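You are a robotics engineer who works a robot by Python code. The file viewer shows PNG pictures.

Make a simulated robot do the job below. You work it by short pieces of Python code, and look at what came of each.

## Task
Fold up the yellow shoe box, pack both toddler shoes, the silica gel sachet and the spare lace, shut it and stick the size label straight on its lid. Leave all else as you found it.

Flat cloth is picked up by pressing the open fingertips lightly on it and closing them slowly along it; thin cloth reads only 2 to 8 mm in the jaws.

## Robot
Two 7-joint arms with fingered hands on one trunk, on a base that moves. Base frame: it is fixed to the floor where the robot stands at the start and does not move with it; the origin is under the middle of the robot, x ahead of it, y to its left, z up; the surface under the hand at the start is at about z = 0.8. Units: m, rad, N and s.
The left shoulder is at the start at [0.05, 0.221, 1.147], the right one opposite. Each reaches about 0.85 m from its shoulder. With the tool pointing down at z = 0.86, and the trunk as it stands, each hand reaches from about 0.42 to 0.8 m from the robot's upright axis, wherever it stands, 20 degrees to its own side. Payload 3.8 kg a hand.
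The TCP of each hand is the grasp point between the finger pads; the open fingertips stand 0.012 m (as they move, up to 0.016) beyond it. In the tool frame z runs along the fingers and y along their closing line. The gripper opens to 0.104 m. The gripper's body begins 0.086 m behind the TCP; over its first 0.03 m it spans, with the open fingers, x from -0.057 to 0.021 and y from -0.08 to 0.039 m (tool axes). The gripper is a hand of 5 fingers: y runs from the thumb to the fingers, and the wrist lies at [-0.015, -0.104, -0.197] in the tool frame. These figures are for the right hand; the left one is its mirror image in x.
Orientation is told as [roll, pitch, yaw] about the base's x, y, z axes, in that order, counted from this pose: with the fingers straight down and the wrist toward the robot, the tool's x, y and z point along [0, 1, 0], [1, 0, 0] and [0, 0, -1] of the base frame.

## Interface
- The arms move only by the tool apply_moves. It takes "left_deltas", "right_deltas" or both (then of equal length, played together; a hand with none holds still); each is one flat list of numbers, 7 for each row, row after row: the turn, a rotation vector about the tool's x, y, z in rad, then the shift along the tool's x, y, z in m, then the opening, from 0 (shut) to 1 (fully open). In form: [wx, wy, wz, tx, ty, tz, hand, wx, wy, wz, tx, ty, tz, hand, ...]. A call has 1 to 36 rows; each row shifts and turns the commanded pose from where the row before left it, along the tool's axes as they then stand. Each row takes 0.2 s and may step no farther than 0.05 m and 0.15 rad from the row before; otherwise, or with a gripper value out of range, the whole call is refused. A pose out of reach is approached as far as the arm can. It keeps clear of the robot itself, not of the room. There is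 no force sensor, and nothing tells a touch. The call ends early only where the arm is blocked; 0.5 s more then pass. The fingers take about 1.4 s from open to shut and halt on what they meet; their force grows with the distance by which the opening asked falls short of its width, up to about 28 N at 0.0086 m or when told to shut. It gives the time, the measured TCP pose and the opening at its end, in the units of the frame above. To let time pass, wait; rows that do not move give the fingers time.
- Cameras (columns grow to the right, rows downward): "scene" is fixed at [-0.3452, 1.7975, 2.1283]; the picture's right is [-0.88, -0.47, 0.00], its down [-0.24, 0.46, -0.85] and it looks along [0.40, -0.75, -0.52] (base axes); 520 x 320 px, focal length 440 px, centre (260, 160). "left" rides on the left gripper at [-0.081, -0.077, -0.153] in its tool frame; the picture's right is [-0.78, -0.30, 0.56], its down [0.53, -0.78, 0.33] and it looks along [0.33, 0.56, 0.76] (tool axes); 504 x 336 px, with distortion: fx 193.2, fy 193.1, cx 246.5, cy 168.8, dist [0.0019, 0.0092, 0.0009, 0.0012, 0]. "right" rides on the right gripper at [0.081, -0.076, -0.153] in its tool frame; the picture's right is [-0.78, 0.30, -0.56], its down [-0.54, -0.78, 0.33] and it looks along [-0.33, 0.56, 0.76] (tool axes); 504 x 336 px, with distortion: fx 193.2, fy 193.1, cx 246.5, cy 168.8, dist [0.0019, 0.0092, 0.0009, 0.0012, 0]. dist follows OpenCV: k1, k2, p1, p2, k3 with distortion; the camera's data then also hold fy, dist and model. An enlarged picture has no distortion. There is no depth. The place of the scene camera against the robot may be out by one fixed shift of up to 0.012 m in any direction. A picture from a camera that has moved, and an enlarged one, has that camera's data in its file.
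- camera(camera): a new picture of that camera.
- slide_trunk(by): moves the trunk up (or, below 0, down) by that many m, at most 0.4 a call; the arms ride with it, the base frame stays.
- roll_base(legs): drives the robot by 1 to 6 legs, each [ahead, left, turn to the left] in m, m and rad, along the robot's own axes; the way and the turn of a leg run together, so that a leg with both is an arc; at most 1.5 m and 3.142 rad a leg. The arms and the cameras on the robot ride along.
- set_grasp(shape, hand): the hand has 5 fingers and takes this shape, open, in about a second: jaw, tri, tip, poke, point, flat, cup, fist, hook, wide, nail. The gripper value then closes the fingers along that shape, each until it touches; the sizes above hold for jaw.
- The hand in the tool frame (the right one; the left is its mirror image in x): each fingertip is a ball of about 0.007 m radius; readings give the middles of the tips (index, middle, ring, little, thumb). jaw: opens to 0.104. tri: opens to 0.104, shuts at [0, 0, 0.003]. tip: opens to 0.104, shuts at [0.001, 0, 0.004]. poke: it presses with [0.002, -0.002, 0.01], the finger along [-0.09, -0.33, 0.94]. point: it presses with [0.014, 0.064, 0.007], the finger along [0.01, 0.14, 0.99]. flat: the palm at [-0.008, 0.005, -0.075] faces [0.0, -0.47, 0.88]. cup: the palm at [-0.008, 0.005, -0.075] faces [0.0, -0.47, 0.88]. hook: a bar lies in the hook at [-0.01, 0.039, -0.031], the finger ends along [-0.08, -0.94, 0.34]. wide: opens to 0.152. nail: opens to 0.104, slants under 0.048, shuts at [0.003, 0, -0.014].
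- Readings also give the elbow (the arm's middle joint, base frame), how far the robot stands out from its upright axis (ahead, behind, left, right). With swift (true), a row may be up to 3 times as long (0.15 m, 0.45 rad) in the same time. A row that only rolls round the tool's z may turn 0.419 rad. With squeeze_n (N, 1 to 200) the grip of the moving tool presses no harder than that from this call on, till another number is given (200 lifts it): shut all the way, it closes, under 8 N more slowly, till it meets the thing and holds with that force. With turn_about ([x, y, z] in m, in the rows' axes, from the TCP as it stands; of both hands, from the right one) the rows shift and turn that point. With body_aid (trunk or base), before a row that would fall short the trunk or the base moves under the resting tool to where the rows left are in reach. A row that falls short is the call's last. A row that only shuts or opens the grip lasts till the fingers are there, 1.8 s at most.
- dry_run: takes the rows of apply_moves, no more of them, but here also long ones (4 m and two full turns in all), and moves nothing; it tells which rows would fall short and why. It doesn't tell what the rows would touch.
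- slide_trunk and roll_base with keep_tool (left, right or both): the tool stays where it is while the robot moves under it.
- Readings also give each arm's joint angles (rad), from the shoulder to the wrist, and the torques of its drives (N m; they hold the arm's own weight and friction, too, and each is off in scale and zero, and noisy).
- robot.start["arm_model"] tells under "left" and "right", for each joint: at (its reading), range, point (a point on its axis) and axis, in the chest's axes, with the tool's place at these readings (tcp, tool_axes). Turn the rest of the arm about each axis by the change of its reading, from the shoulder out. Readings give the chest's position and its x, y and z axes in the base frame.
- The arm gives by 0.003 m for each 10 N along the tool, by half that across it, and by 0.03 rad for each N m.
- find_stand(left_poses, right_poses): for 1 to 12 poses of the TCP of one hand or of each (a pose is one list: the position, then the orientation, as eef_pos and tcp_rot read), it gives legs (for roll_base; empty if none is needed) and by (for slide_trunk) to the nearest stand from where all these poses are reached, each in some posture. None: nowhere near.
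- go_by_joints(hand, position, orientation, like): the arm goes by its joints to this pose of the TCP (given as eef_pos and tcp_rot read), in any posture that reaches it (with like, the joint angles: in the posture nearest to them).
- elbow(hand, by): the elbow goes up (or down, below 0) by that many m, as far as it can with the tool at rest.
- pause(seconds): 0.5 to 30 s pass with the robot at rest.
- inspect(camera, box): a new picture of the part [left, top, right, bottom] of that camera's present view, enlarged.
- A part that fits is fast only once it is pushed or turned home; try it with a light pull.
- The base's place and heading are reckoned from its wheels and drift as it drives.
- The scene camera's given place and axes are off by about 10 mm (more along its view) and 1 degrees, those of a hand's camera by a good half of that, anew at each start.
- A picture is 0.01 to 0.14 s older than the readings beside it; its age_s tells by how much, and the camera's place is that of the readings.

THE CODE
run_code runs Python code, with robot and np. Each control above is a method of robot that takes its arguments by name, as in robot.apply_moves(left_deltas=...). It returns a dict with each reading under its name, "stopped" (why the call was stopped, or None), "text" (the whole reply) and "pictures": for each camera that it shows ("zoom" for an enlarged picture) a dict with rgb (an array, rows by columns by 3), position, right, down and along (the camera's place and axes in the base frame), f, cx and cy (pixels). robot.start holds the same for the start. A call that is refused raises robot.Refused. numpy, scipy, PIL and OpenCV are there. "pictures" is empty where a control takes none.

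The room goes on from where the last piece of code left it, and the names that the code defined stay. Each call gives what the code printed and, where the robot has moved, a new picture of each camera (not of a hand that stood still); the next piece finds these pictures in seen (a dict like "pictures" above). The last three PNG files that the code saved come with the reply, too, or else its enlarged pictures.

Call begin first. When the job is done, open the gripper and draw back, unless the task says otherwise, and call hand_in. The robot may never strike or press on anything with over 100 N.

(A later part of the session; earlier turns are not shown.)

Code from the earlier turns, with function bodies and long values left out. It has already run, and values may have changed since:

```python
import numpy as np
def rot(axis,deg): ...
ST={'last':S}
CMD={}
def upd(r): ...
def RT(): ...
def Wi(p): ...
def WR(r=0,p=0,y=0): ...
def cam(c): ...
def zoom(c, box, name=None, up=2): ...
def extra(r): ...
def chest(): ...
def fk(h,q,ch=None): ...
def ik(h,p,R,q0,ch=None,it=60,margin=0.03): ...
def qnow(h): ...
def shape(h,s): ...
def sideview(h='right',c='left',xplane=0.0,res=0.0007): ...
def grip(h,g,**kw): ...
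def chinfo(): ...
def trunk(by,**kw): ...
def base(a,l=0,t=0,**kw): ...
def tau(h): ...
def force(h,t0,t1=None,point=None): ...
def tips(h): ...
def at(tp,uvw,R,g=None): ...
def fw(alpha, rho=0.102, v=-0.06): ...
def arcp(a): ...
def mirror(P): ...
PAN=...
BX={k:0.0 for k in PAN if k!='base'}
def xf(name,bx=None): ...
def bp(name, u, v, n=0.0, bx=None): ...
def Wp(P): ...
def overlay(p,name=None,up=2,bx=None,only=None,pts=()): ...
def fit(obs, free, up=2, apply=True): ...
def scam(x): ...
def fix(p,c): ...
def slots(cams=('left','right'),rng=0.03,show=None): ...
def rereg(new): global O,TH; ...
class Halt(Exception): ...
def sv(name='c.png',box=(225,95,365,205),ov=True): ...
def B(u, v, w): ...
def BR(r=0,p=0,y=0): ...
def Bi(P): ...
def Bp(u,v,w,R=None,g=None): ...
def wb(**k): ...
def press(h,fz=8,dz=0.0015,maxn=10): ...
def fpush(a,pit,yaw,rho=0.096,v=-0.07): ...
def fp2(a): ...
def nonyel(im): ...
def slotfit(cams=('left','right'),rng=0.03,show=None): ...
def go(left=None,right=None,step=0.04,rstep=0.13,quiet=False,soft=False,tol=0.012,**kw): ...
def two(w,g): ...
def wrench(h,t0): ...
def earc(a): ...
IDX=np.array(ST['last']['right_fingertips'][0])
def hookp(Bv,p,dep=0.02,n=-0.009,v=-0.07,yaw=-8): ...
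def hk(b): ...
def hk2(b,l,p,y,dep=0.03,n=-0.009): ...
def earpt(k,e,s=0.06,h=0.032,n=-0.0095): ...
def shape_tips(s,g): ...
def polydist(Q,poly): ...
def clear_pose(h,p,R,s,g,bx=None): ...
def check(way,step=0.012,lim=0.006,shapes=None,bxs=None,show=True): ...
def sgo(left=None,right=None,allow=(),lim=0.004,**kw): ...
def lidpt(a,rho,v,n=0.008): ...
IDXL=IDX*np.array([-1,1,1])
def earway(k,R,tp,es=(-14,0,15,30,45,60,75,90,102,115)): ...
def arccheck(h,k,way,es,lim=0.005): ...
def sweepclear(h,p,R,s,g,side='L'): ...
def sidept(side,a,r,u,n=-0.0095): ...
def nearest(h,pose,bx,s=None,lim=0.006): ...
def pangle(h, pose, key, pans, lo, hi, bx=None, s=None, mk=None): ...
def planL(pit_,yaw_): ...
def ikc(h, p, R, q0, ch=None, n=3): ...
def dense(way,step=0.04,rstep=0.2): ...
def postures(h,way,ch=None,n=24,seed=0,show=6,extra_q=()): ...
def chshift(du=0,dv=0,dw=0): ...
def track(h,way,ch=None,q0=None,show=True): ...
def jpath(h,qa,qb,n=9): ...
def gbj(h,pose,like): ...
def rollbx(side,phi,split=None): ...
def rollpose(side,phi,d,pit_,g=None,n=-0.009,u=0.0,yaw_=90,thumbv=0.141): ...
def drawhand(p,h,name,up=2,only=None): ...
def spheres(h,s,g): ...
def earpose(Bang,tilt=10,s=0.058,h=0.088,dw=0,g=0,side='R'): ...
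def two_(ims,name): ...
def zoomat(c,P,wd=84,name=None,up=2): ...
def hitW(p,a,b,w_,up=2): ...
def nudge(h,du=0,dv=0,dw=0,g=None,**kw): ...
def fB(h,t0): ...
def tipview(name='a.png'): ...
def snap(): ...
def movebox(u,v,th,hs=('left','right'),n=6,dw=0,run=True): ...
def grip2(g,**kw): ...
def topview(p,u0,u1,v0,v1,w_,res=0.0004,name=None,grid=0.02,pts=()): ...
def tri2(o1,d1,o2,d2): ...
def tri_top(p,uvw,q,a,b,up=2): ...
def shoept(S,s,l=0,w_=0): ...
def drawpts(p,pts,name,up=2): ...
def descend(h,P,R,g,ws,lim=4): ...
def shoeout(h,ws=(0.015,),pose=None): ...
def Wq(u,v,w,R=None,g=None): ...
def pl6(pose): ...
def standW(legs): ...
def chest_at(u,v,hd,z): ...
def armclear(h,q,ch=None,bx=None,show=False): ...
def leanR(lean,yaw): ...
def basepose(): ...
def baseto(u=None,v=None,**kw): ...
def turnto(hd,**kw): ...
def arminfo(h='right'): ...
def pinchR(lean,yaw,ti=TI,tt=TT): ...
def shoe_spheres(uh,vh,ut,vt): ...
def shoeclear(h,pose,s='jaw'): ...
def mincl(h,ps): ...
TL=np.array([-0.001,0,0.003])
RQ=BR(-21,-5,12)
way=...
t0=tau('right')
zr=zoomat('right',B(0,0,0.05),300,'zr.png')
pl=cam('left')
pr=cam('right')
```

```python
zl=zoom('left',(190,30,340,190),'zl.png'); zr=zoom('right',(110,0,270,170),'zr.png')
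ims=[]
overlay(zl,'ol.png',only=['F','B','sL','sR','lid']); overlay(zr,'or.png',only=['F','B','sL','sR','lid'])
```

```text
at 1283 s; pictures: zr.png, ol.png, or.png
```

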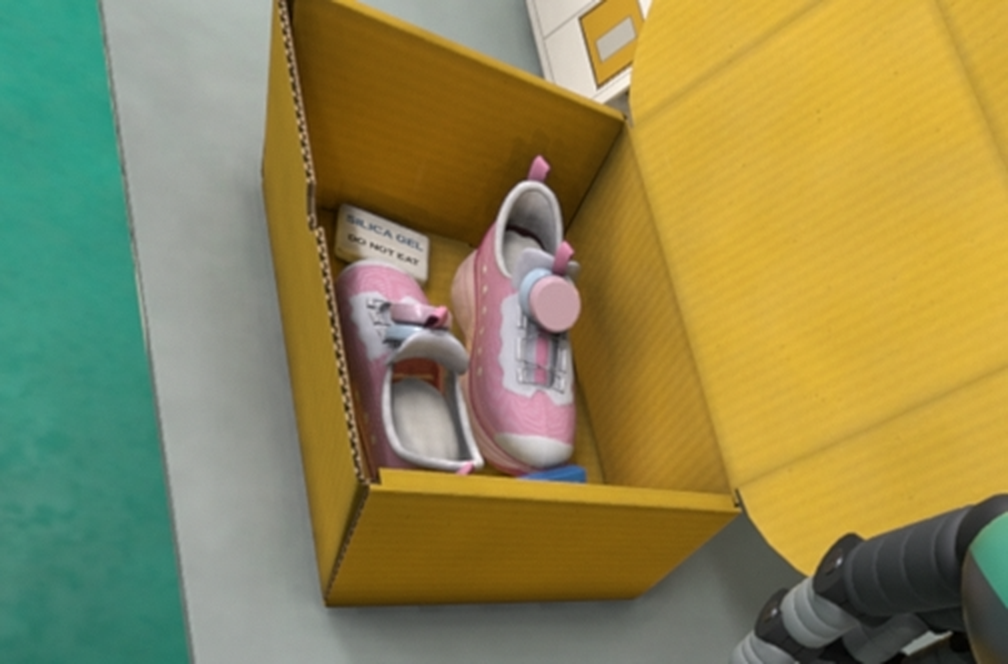

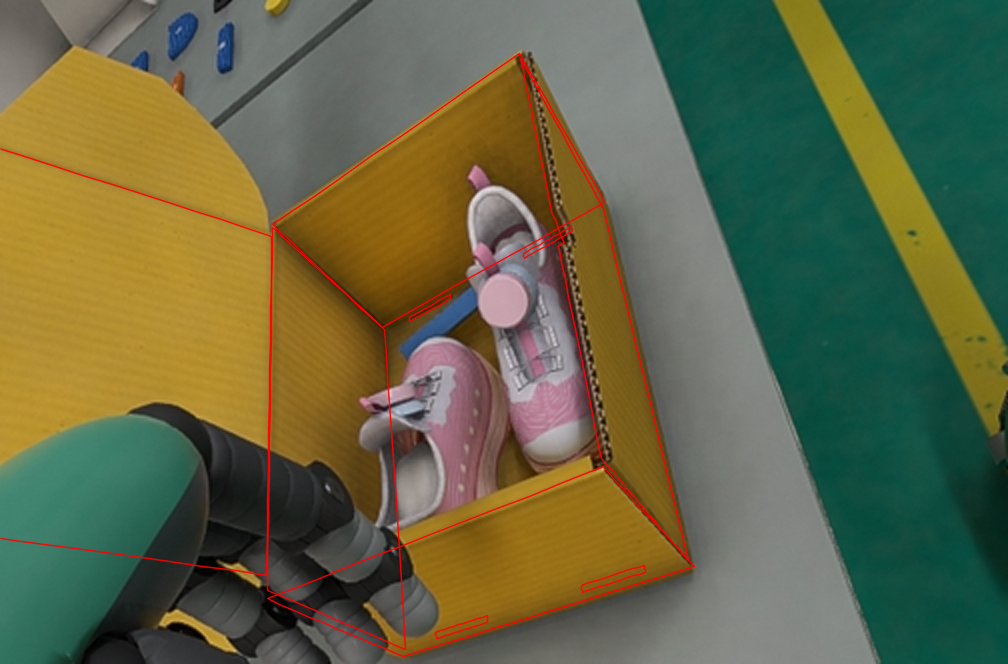

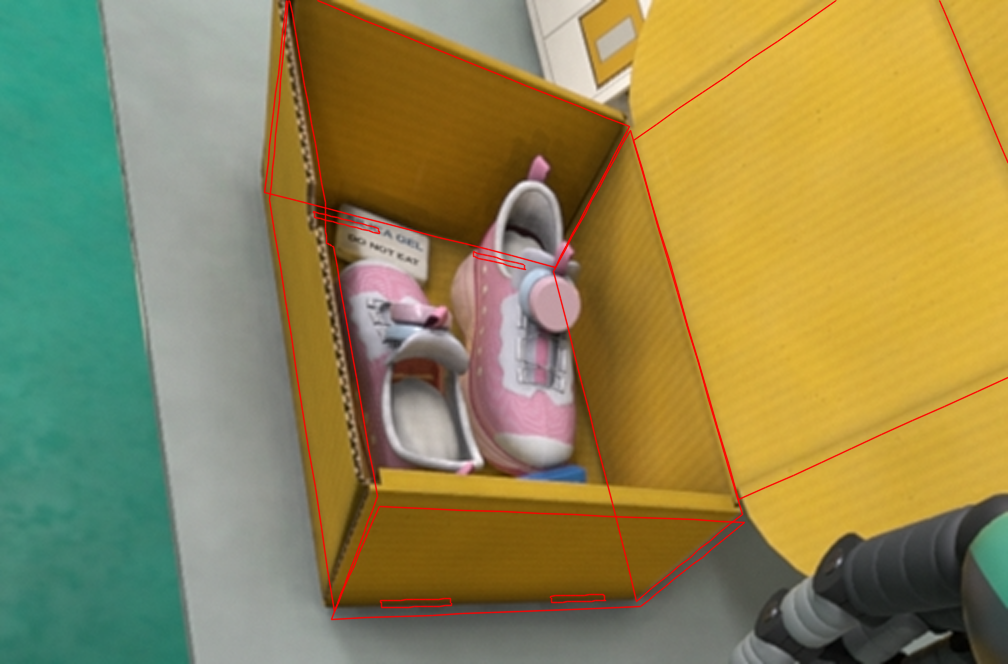

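```python
BX.update(u=-0.021,v=0.0165,th=-1.3)
RH=BR(0,0,-90)
ps=Bp(-0.052,0.1255,0.088,RH,0.3); print(nearest('left',ps,BX,lim=0.01),shoeclear('left',ps))
sgo(left=[Bp(-0.052,0.14,0.17,RH,0.3),Bp(-0.052,0.1255,0.15,RH,0.3)])
go(left=ps,step=0.012)
shape('right','point')
def flappt(side,L,a,rho,d,n=-0.008):
    k='dR' if side<0 else 'dL'
    return bp(k,0.2015+rho,side*(0.117+d),n,wb(lid=L,**{k:a}))
def Rzy(z,y):
    z=np.array(z,float); z/=np.linalg.norm(z); y=np.array(y,float); y-=z*(y@z); y/=np.linalg.norm(y)
    return RT()@rot([0,0,1],BX['th'])@np.c_[np.cross(y,z),y,z]
RF=Rzy([-0.28,0.88,-0.38],[0.95,0,-0.25])
st=[(-29,0,0.09),(-20,12,0.088),(-12,25,0.088),(-10,40,0.087),(-14,55,0.085),(-20,70,0.083),(-26,85,0.082),(-29,100,0.082),(-29,115,0.082)]
way=[at(IDX,flappt(-1,L,a,0.092,d),RF,1.0) for L,a,d in st]
pre=[at(IDX,flappt(-1,-29,0,0.092,0.15,-0.025),RF,1.0),at(IDX,flappt(-1,-29,0,0.092,0.085,-0.025),RF,1.0)]
track('right',[(CMD['right'][0],CMD['right'][1],1.0)]+pre+way)
for (L,a,d),ps in zip(st,way): print(L,a,Bi(Wi(ps[0]+ps[1]@np.array(IDX))).round(3),nearest('right',ps,wb(lid=L,dR=a),'point',lim=0.012))
check(dict(right=pre))
pl=cam('left'); pr=cam('right')
two_([pl['rgb'],pr['rgb']],'hands.png')
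```

```text
[('thumb', 'sL', 10)] {'shB': ('mid', 59), 'shA': ('lit', 32)}
check(13): clear
left W [-0.0696  0.1422  0.1503] rpy [  0.1  -0.1 -91.4] gap 0.0292 jaw err mm [ 0.6 -0.9  0.3] deg [-0.1 -0.1 -0.1] q [ 1.25  0.77 -0.69  1.78  1.72 -1.63 -0.7 ]
left W [-0.0706  0.1434  0.0865] rpy [  0.1  -0.1 -91.4] gap 0.0311 jaw err mm [-0.5  0.3 -1.5] deg [-0.1 -0.1 -0.1] q [ 1.14  0.81 -0.74  1.8   1.67 -1.51 -0.78]
err 0.000 margins [1.23 1.2  1.51 0.6  0.66 0.62 1.92] at [ 0  0  2  0  8  0 19] of 20 end [ 1.28  1.04 -0.77  1.84  1.9  -1.02  1.08]
-29 0 [ 0.139 -0.207  0.193] [('idx', 'dR', -3)]
-20 12 [ 0.109 -0.205  0.206] [('idx', 'dR', 0), ('thumb', 'dR', 11)]
-12 25 [ 0.078 -0.2    0.213] [('idx', 'dR', 0), ('thumb', 'dR', 9)]
-10 40 [ 0.055 -0.189  0.216] [('idx', 'dR', 0), ('thumb', 'dR', 10)]
-14 55 [ 0.047 -0.172  0.222] [('idx', 'dR', 0)]
-20 70 [ 0.049 -0.153  0.229] [('idx', 'dR', 0)]
-26 85 [ 0.056 -0.132  0.235] [('idx', 'dR', -1)]
-29 100 [ 0.061 -0.111  0.237] [('idx', 'dR', -1)]
-29 115 [ 0.065 -0.09   0.235] [('idx', 'dR', -1)]
check(25): r thumb-dR -0@24
at 1287 s; pictures: scene, right, left, hands.png
```

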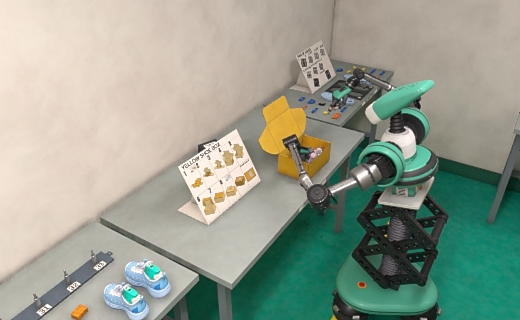

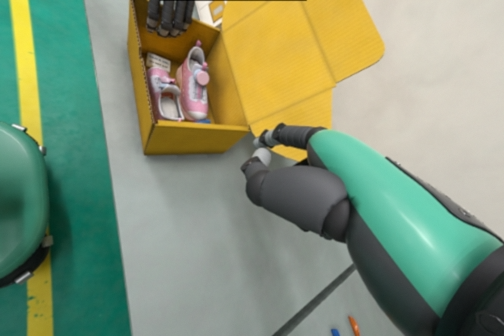

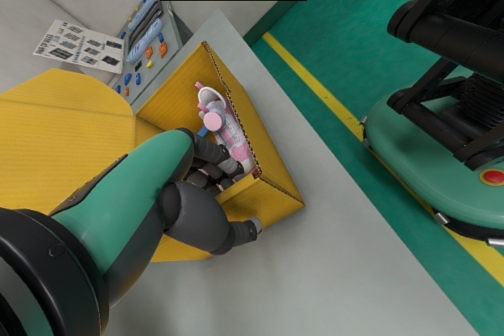

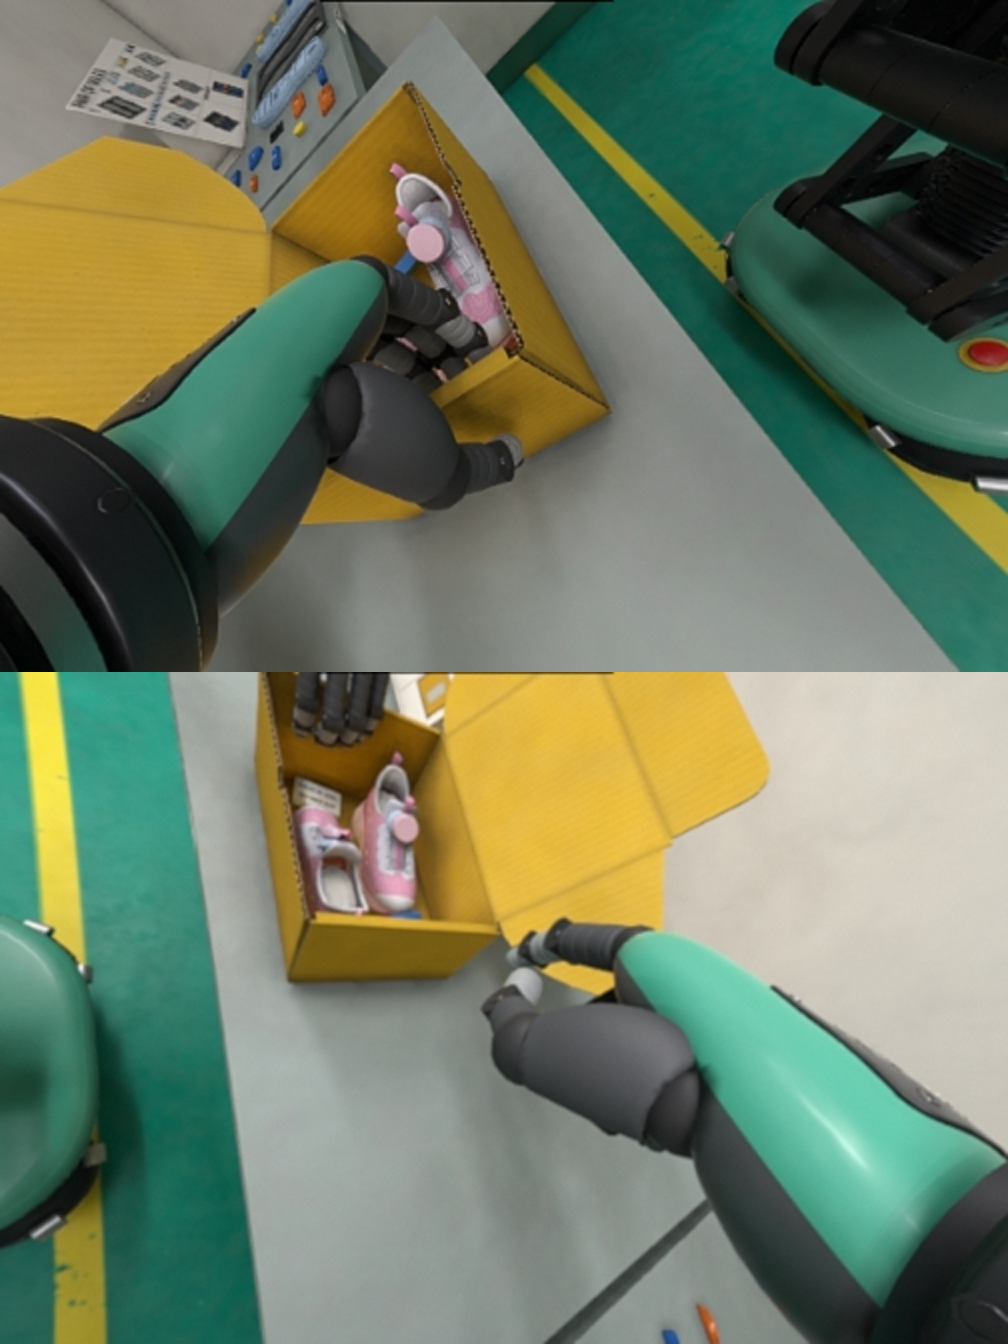

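```python
print(ST['last']['right_fingertips'])
grip('left',0.0,squeeze_n=25); print(ST['last']['left_finger_gap'],ST['last']['left_fingertips'])
press('left',fz=12)
pre=[Bp(0.0,-0.33,0.25,BR(20,0,25),1.0),at(IDX,flappt(-1,-29,0,0.092,0.15,-0.016),RF,1.0),at(IDX,flappt(-1,-29,0,0.092,0.088,-0.016),RF,1.0)]
sgo(right=pre[:2]); arminfo()
sgo(right=pre[2],step=0.015,lim=0.002)
pl=cam('left'); pr=cam('right'); overlay(pl,'ol.png'); overlay(pr,'or.png')
sv('sv.png',(255,85,385,205))
```

```text
[[0.0141, 0.0667, -0.002], [-0.0106, -0.0079, -0.0531], [-0.0248, -0.0096, -0.0602], [-0.0369, -0.0104, -0.0607], [0.0185, 0.0329, -0.0261]]
0.0044 [[-0.0061, 0.0078, 0.004], [0.0104, 0.0079, 0.0038], [0.0282, 0.0071, 0.0008], [0.0423, 0.0079, -0.0128], [0.0001, -0.0133, 0.0029]]
left press 5 F [-2.6  1.5 13.2] lag mm 7.1 tips w [0.0837 0.0845 0.087  0.1001 0.0852] TCP [-0.0529  0.1248  0.0876]
check(20): clear
right W [ 0.0573 -0.2697  0.1966] rpy [66.2 19.1  8.2] gap 0.0001 point err mm [ 0.  -0.9 -1.2] deg [-0.   0.1  0. ] q [ 1.55  1.06 -1.17  1.14  2.34 -1.24  0.4 ]
right arm clear 0.190 to dR; elbow [-0.319 -0.451  0.257] [-0.316 -0.45   0.257] q [ 1.55  1.06 -1.17  1.14  2.34 -1.24  0.4 ]
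check(6): clear
right W [ 0.0588 -0.2073  0.1968] rpy [66.2 19.1  8.2] gap 0.0001 point err mm [ 0.1 -0.5 -1. ] deg [-0.   0.1  0. ] q [ 1.53  1.04 -1.16  1.3   2.28 -1.11  0.52]
at 1296 s; pictures: scene, right, left, ol.png, or.png, sv.png
```

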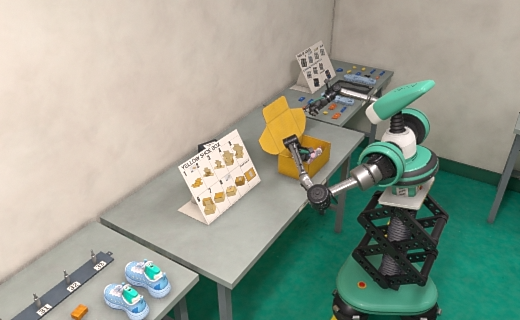

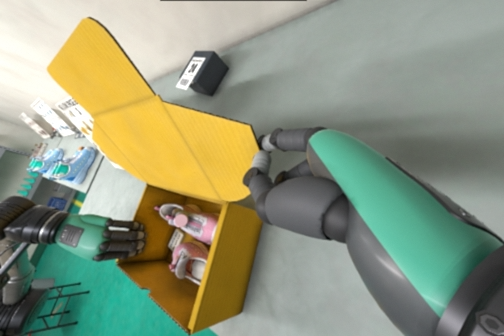

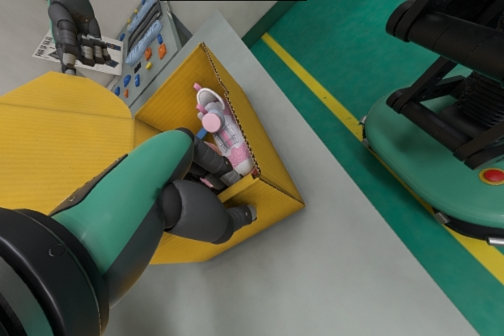

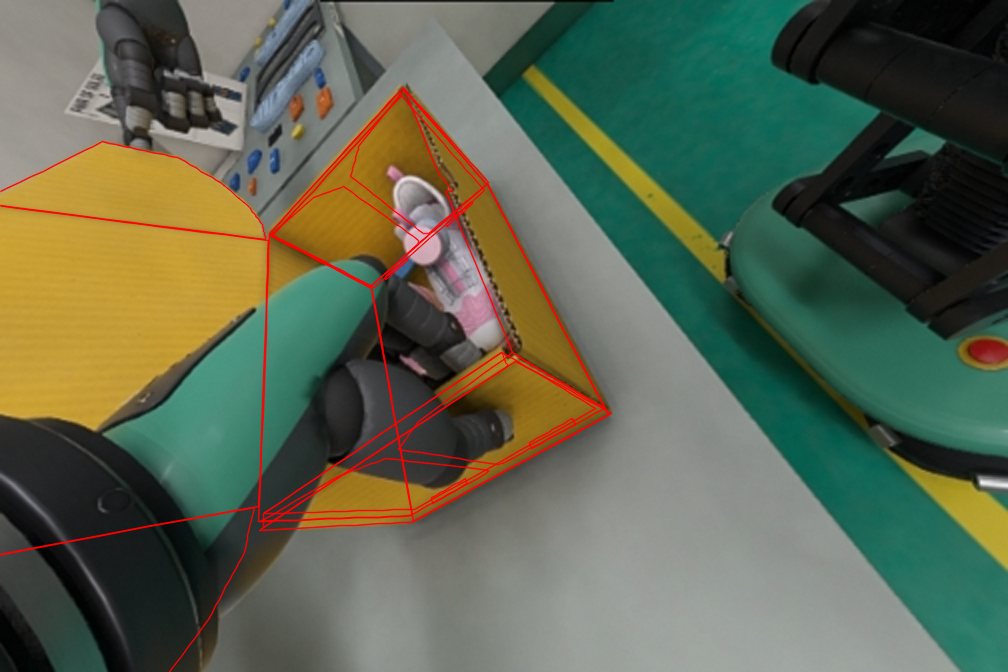

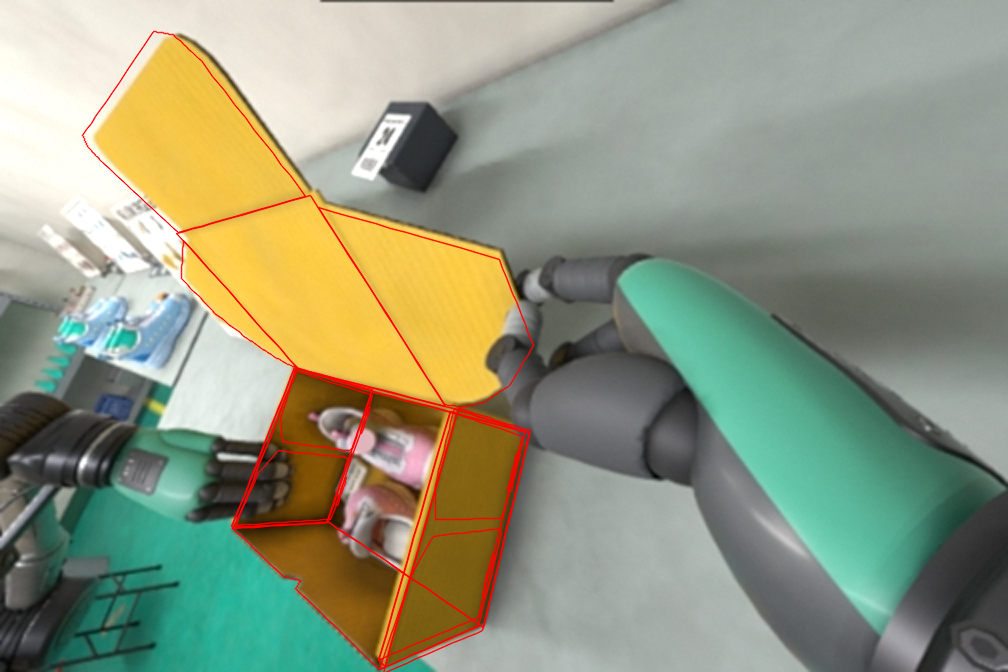

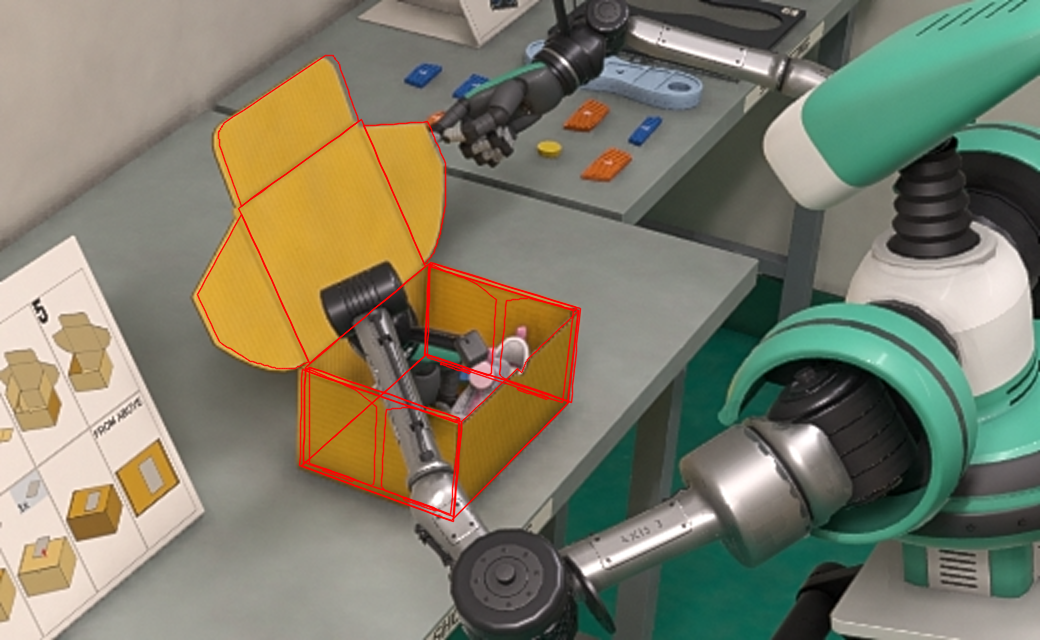

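```python
def fpose(side,L,a,d,R,rho=0.092): return at(IDX if side<0 else IDXL,flappt(side,L,a,rho,d),R,1.0)
t0=tau('right')
go(right=[fpose(-1,L,a,0.084,RF) for L,a in ((-29,0),(-22,12),(-16,25),(-15,35))],step=0.008)
print(fB('right',t0))
pl=cam('left'); pr=cam('right')
bx=wb(lid=-15,dR=35)
overlay(pl,'ol.png',bx=bx,only=['lid','dR','T','sR']); overlay(pr,'or.png',bx=bx,only=['lid','dR','T','sR'])
```

```text
right W [-0.0152 -0.1911  0.2234] rpy [66.2 19.   8. ] gap 0.0001 point err mm [ 0.5 -0.5 -2. ] deg [-0.1 -0.1 -0.2] q [ 1.56  1.29 -1.19  1.7   2.31 -1.    0.67]
[ 0.3 -1.   0.7]
at 1299 s; pictures: scene, right, ol.png, or.png
```

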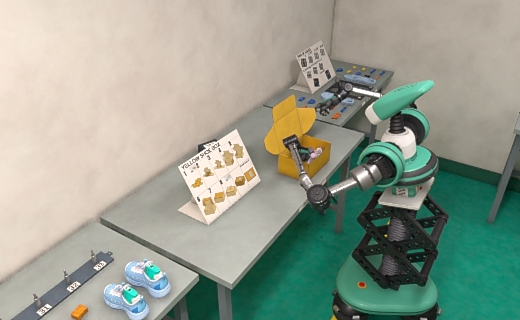

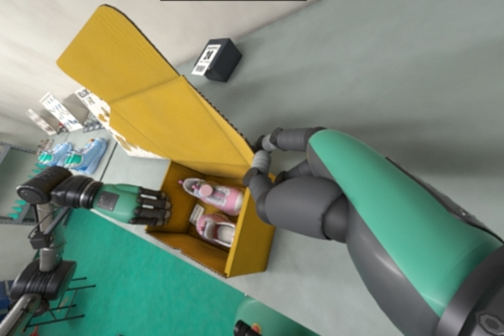

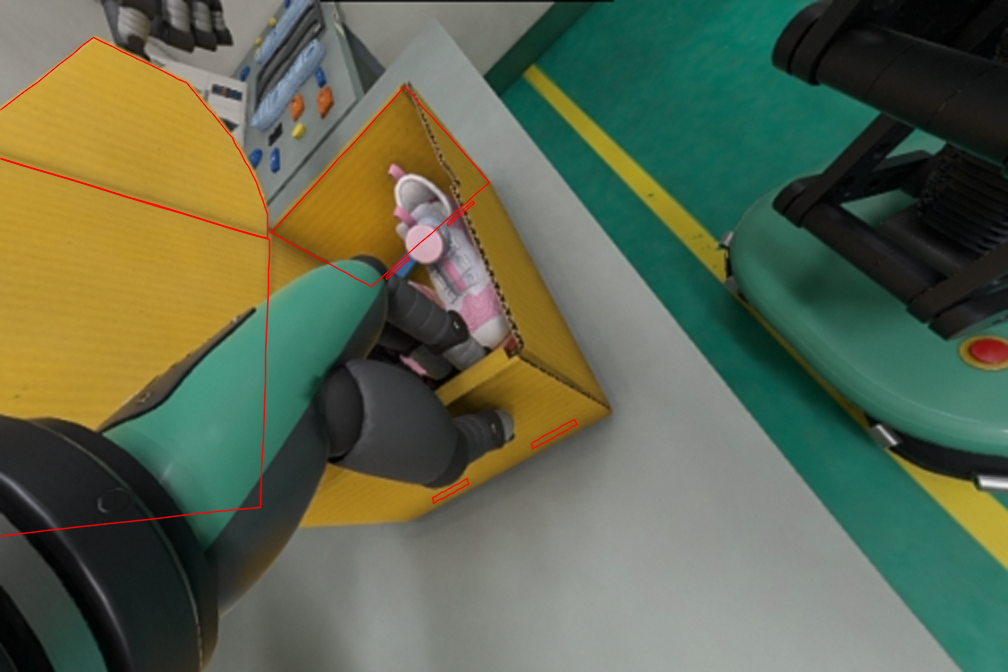

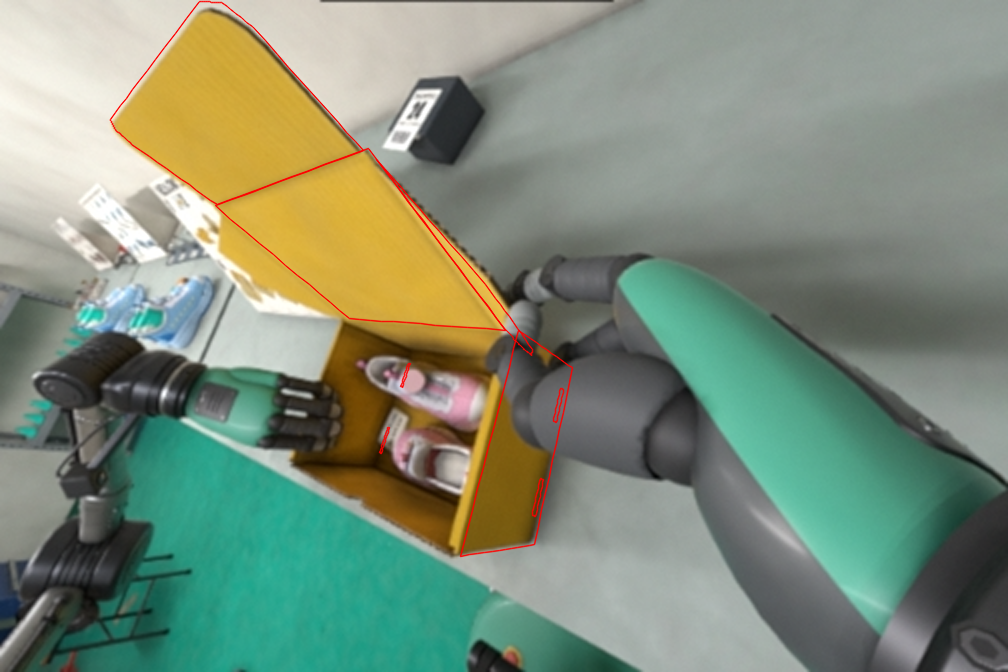

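```python
go(right=[fpose(-1,L,a,0.08,RF) for L,a in ((-16,50),(-18,65),(-21,80),(-23,95),(-25,110))],step=0.008)
print(fB('right',t0))
pl=cam('left'); pr=cam('right')
bx=wb(lid=-25,dR=110)
overlay(pl,'ol.png',bx=bx,only=['lid','dR','T','sR']); overlay(pr,'or.png',bx=bx,only=['lid','dR','T','sR'])
b0=dict(BX); BX.update(bx); sv('sv.png',(255,85,385,205)); BX.update(b0)
```

```text
right W [-0.0288 -0.0977  0.2412] rpy [66.2 19.   8. ] gap 0.0001 point err mm [ 0.  -0.8 -1. ] deg [-0.1 -0.1 -0.2] q [ 1.61  1.19 -1.19  1.87  2.11 -0.87  0.99]
[-2.9 -3.   2.1]
at 1303 s; pictures: scene, right, ol.png, or.png, sv.png
```

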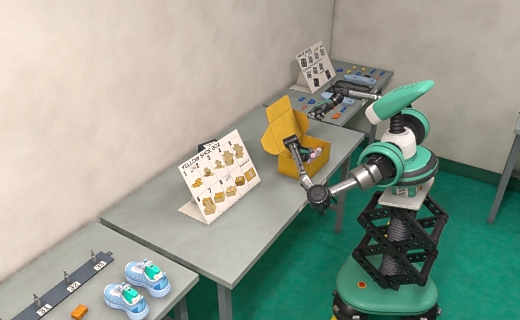

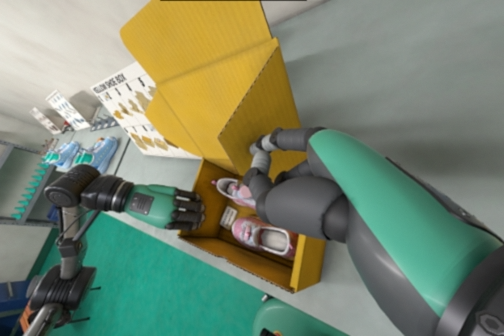

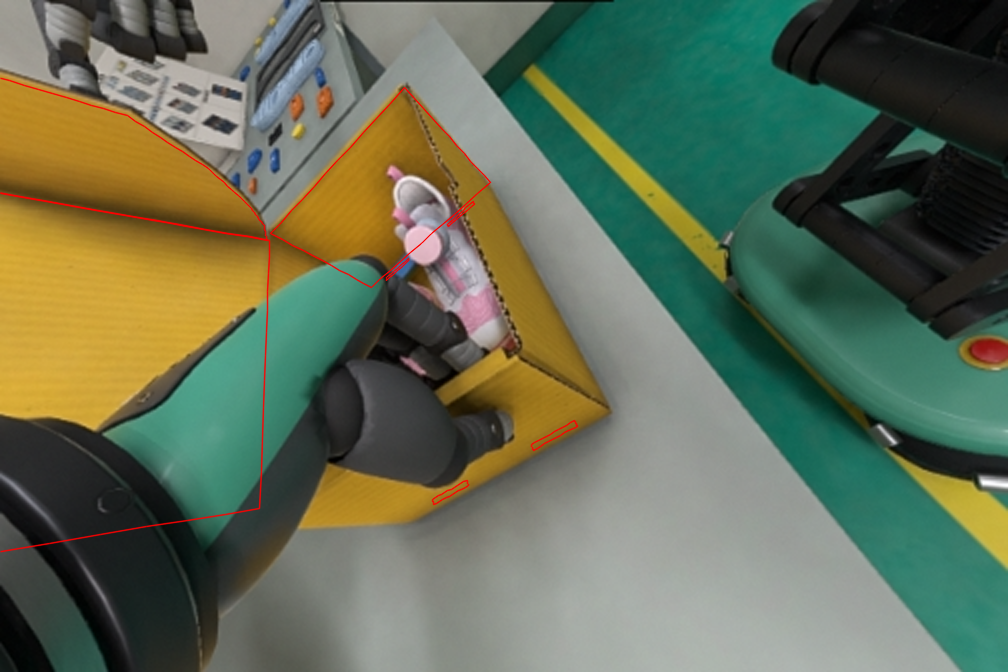

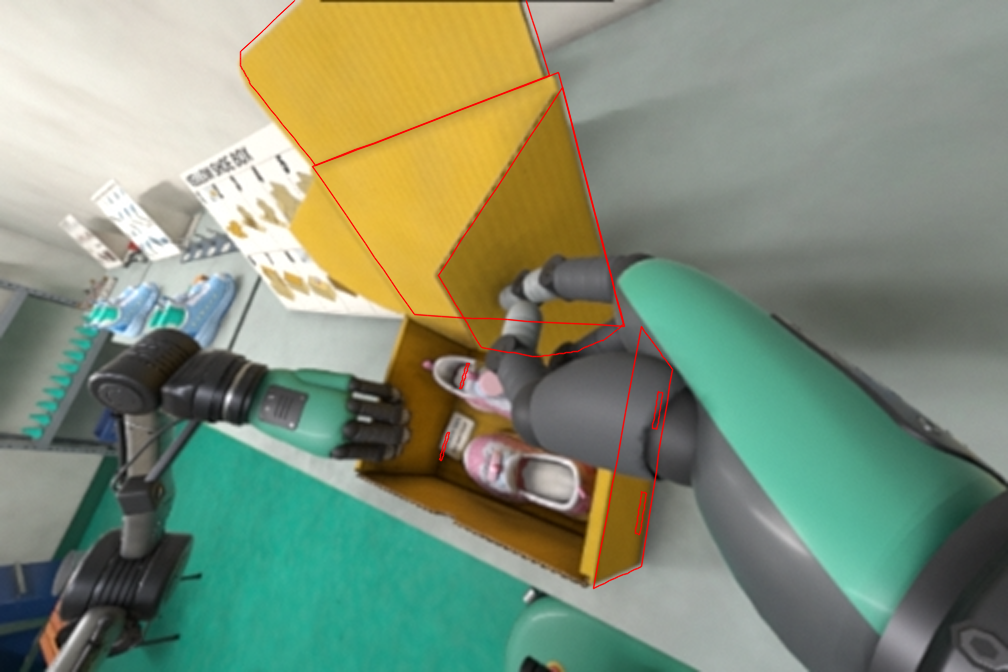

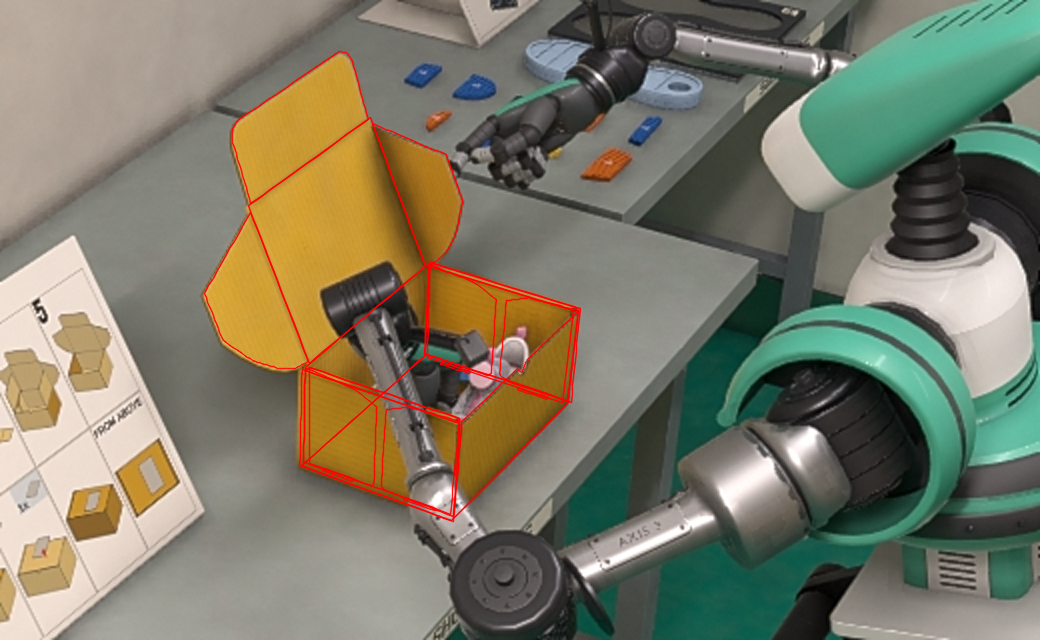

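```python
upd(robot.pause(seconds=10))
go(right=[fpose(-1,-25,a,0.08,RF) for a in (95,80,65)]+[at(IDX,flappt(-1,-25,65,0.092,0.08,-0.03),RF,1.0)],step=0.01)
pr=cam('right'); zr=zoom('right',(130,0,340,200),'zr.png')
overlay(zr,'or.png',bx=wb(lid=-25,dR=88),only=['lid','dR','T','sR'])
b0=dict(BX); BX.update(lid=-25,dR=88); sv('sv.png',(255,85,385,205)); BX.update(b0)
```

```text
right W [-0.0114 -0.1792  0.2345] rpy [66.2 18.9  8.2] gap 0.0 point err mm [ 2.9 -1.   0.1] deg [-0.1 -0.2  0.1] q [ 1.54  1.26 -1.14  1.7   2.27 -1.    0.72]
at 1316 s; pictures: scene, right, zr.png, or.png, sv.png
```

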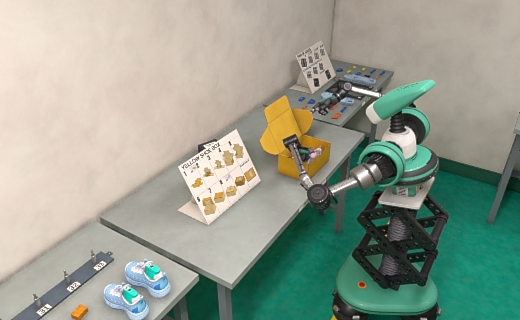

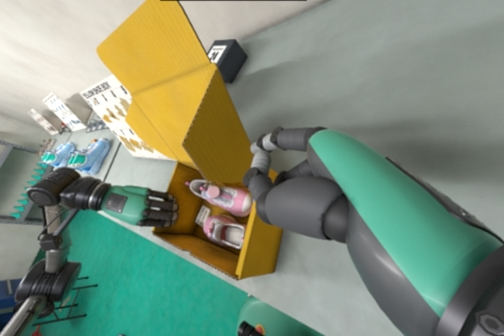

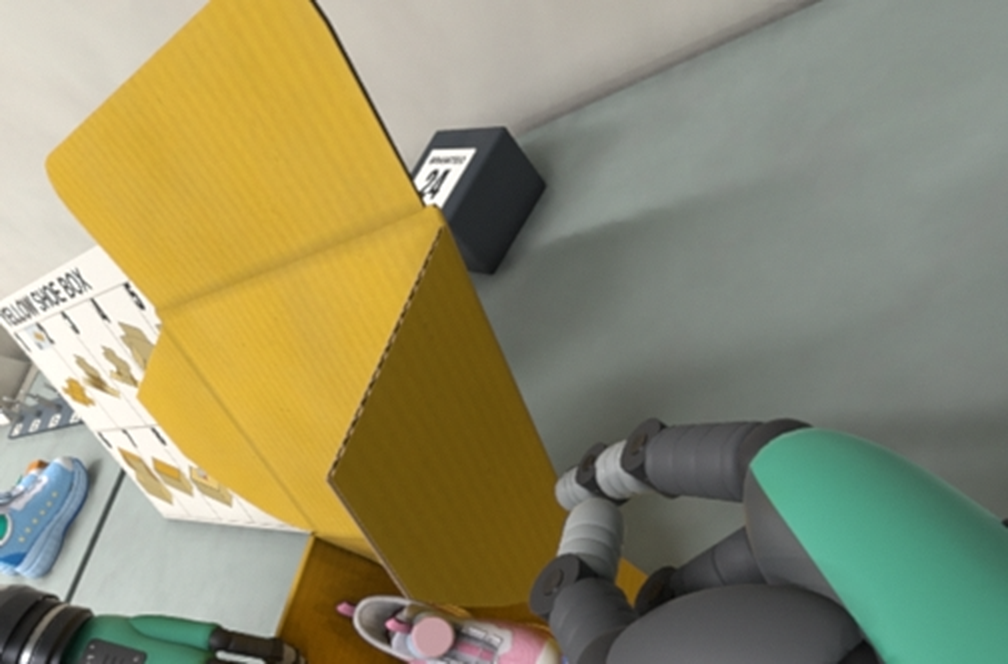

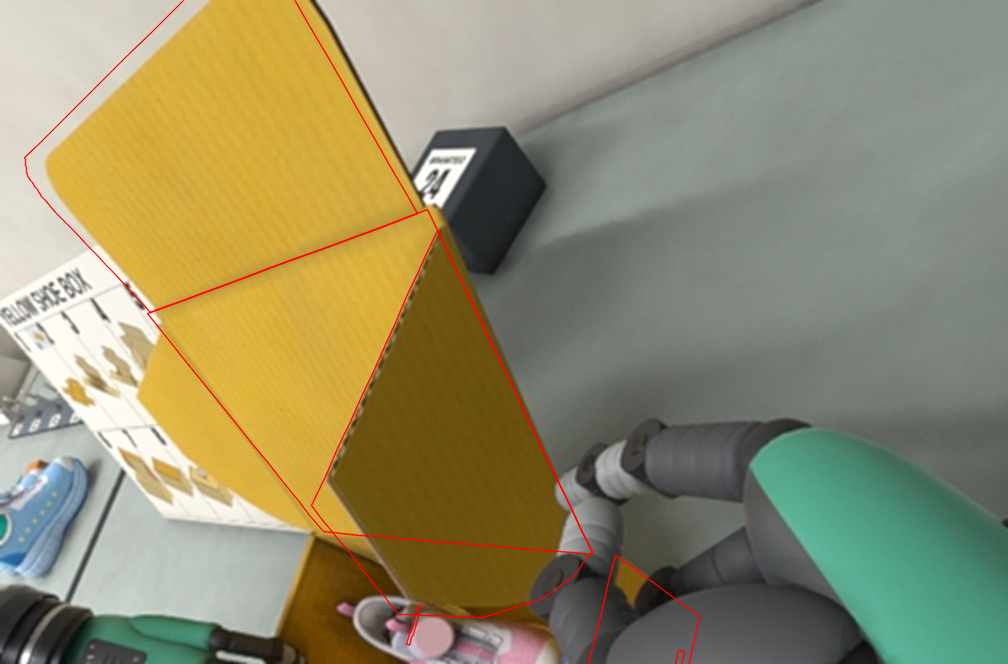

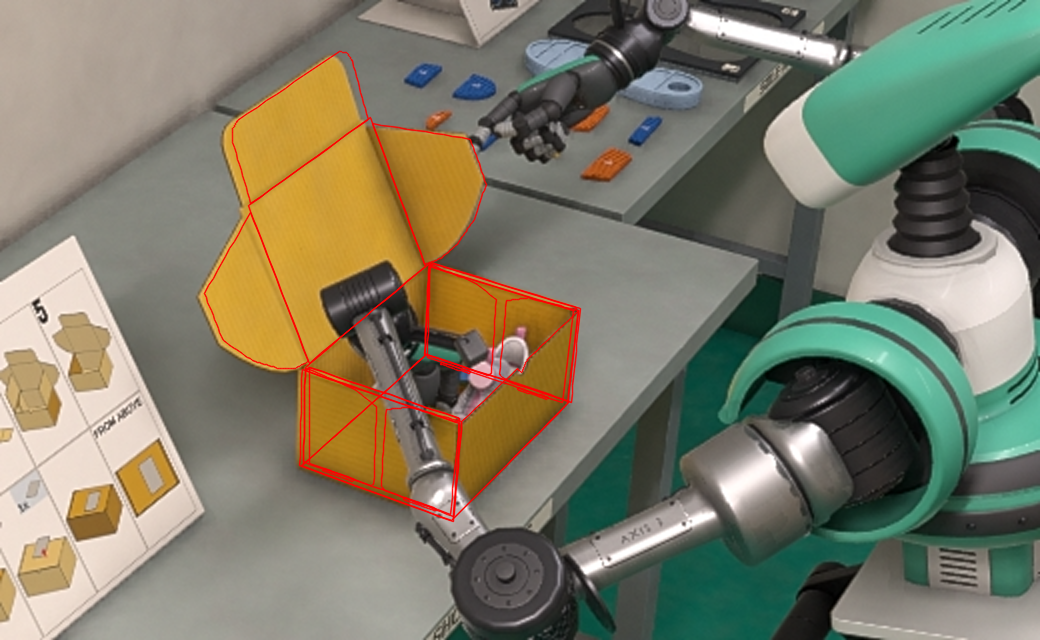

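```python
BX.update(lid=-27,dR=86)
fit([(zr,'dR',0.327,-0.2225,328,481),(zr,'lid',0.372,-0.117,436,207),(zr,'lid',0.372,0.117,158,316),(zr,'dR',0.365,-0.117,443,228)],['lid','dR'])
pl=cam('left'); overlay(pl,'ol.png',only=['lid','dR','T','sR'])
zs=zoom('scene',(285,95,335,150),'zs.png'); overlay(zs,'os.png',only=['lid','dR','T','sR'])
```

```text
{'lid': -26.7995, 'dR': 84.1134} res mm [ 0.2  2.1 -0.1 -1.5 -2.7 -5.1  0.7 -1.8]
at 1316 s; pictures: ol.png, zs.png, os.png
```

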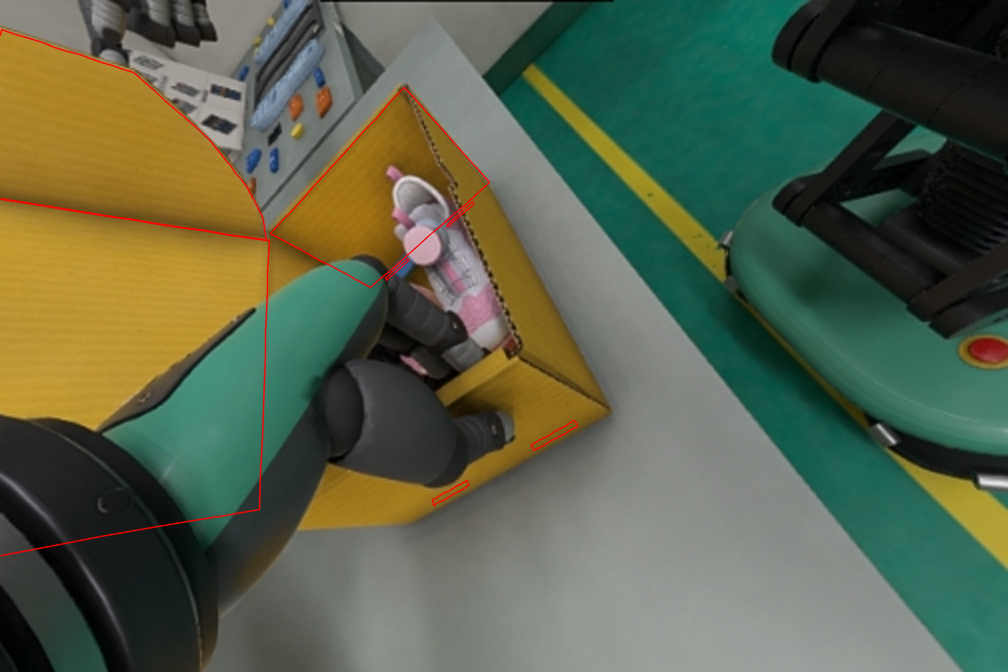

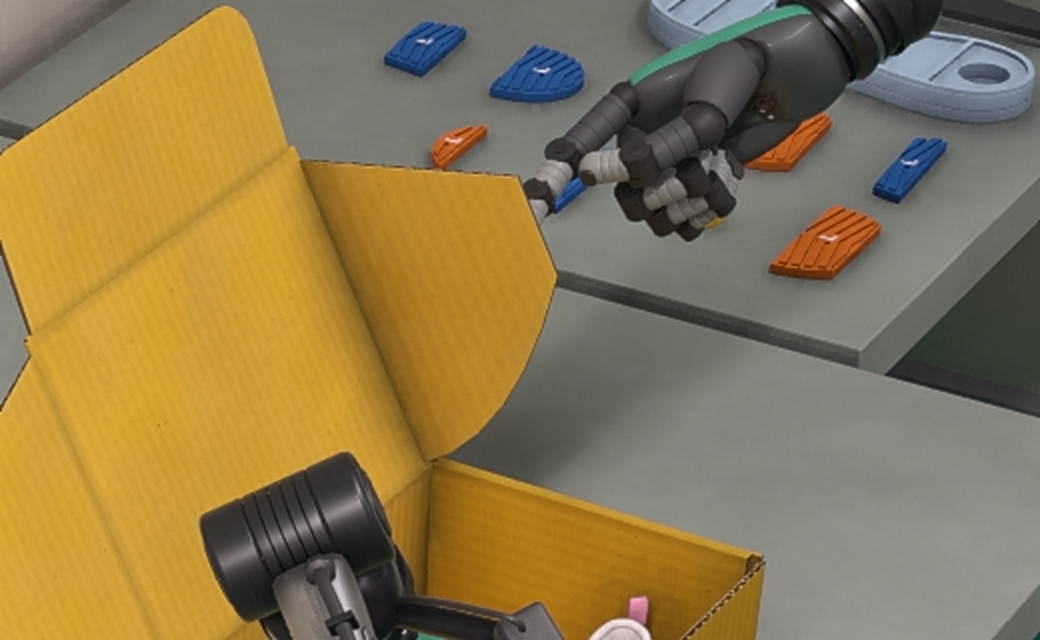

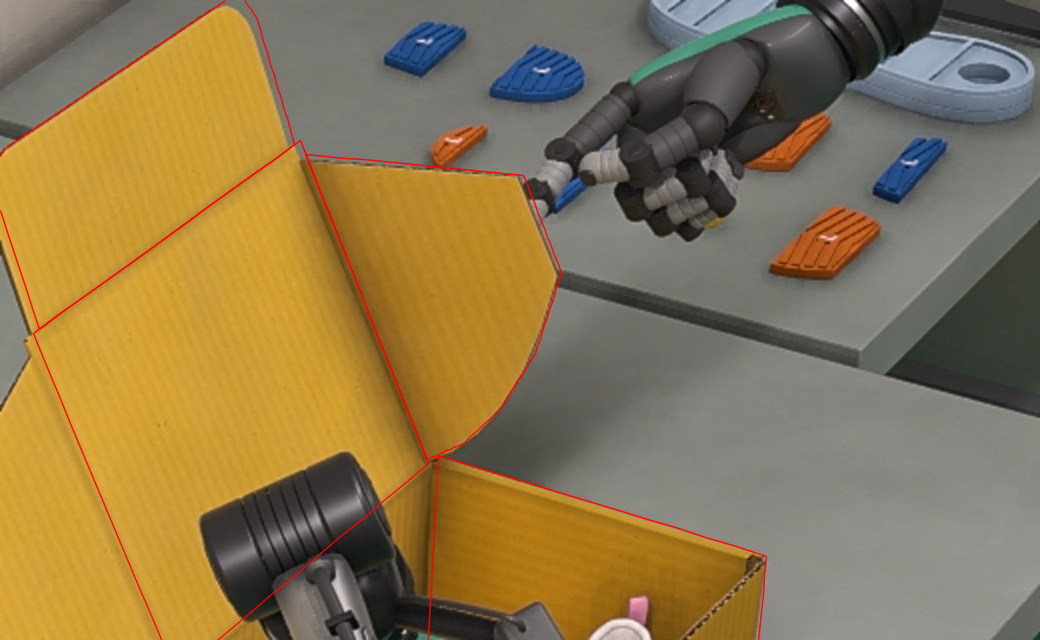

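```python
go(right=[fpose(-1,-27,a,0.08,RF) for a in (75,90,103,115)],step=0.01,quiet=True)
upd(robot.pause(seconds=10))
go(right=[fpose(-1,-27,a,0.08,RF) for a in (100,85,70)]+[at(IDX,flappt(-1,-25,65,0.092,0.08,-0.03),RF,1.0)],step=0.01)
zr=zoom('right',(130,0,340,200),'zr.png')
overlay(zr,'or.png',bx=wb(dR=89),only=['lid','dR','T','sR'])
```

```text
right W [-0.0135 -0.1793  0.2338] rpy [66.2 19.   8.3] gap 0.0959 point err mm [ 0.8 -1.2 -0.6] deg [-0.  -0.1  0.1] q [ 1.54  1.27 -1.14  1.7   2.27 -1.01  0.72]
at 1331 s; pictures: scene, right, zr.png, or.png
```

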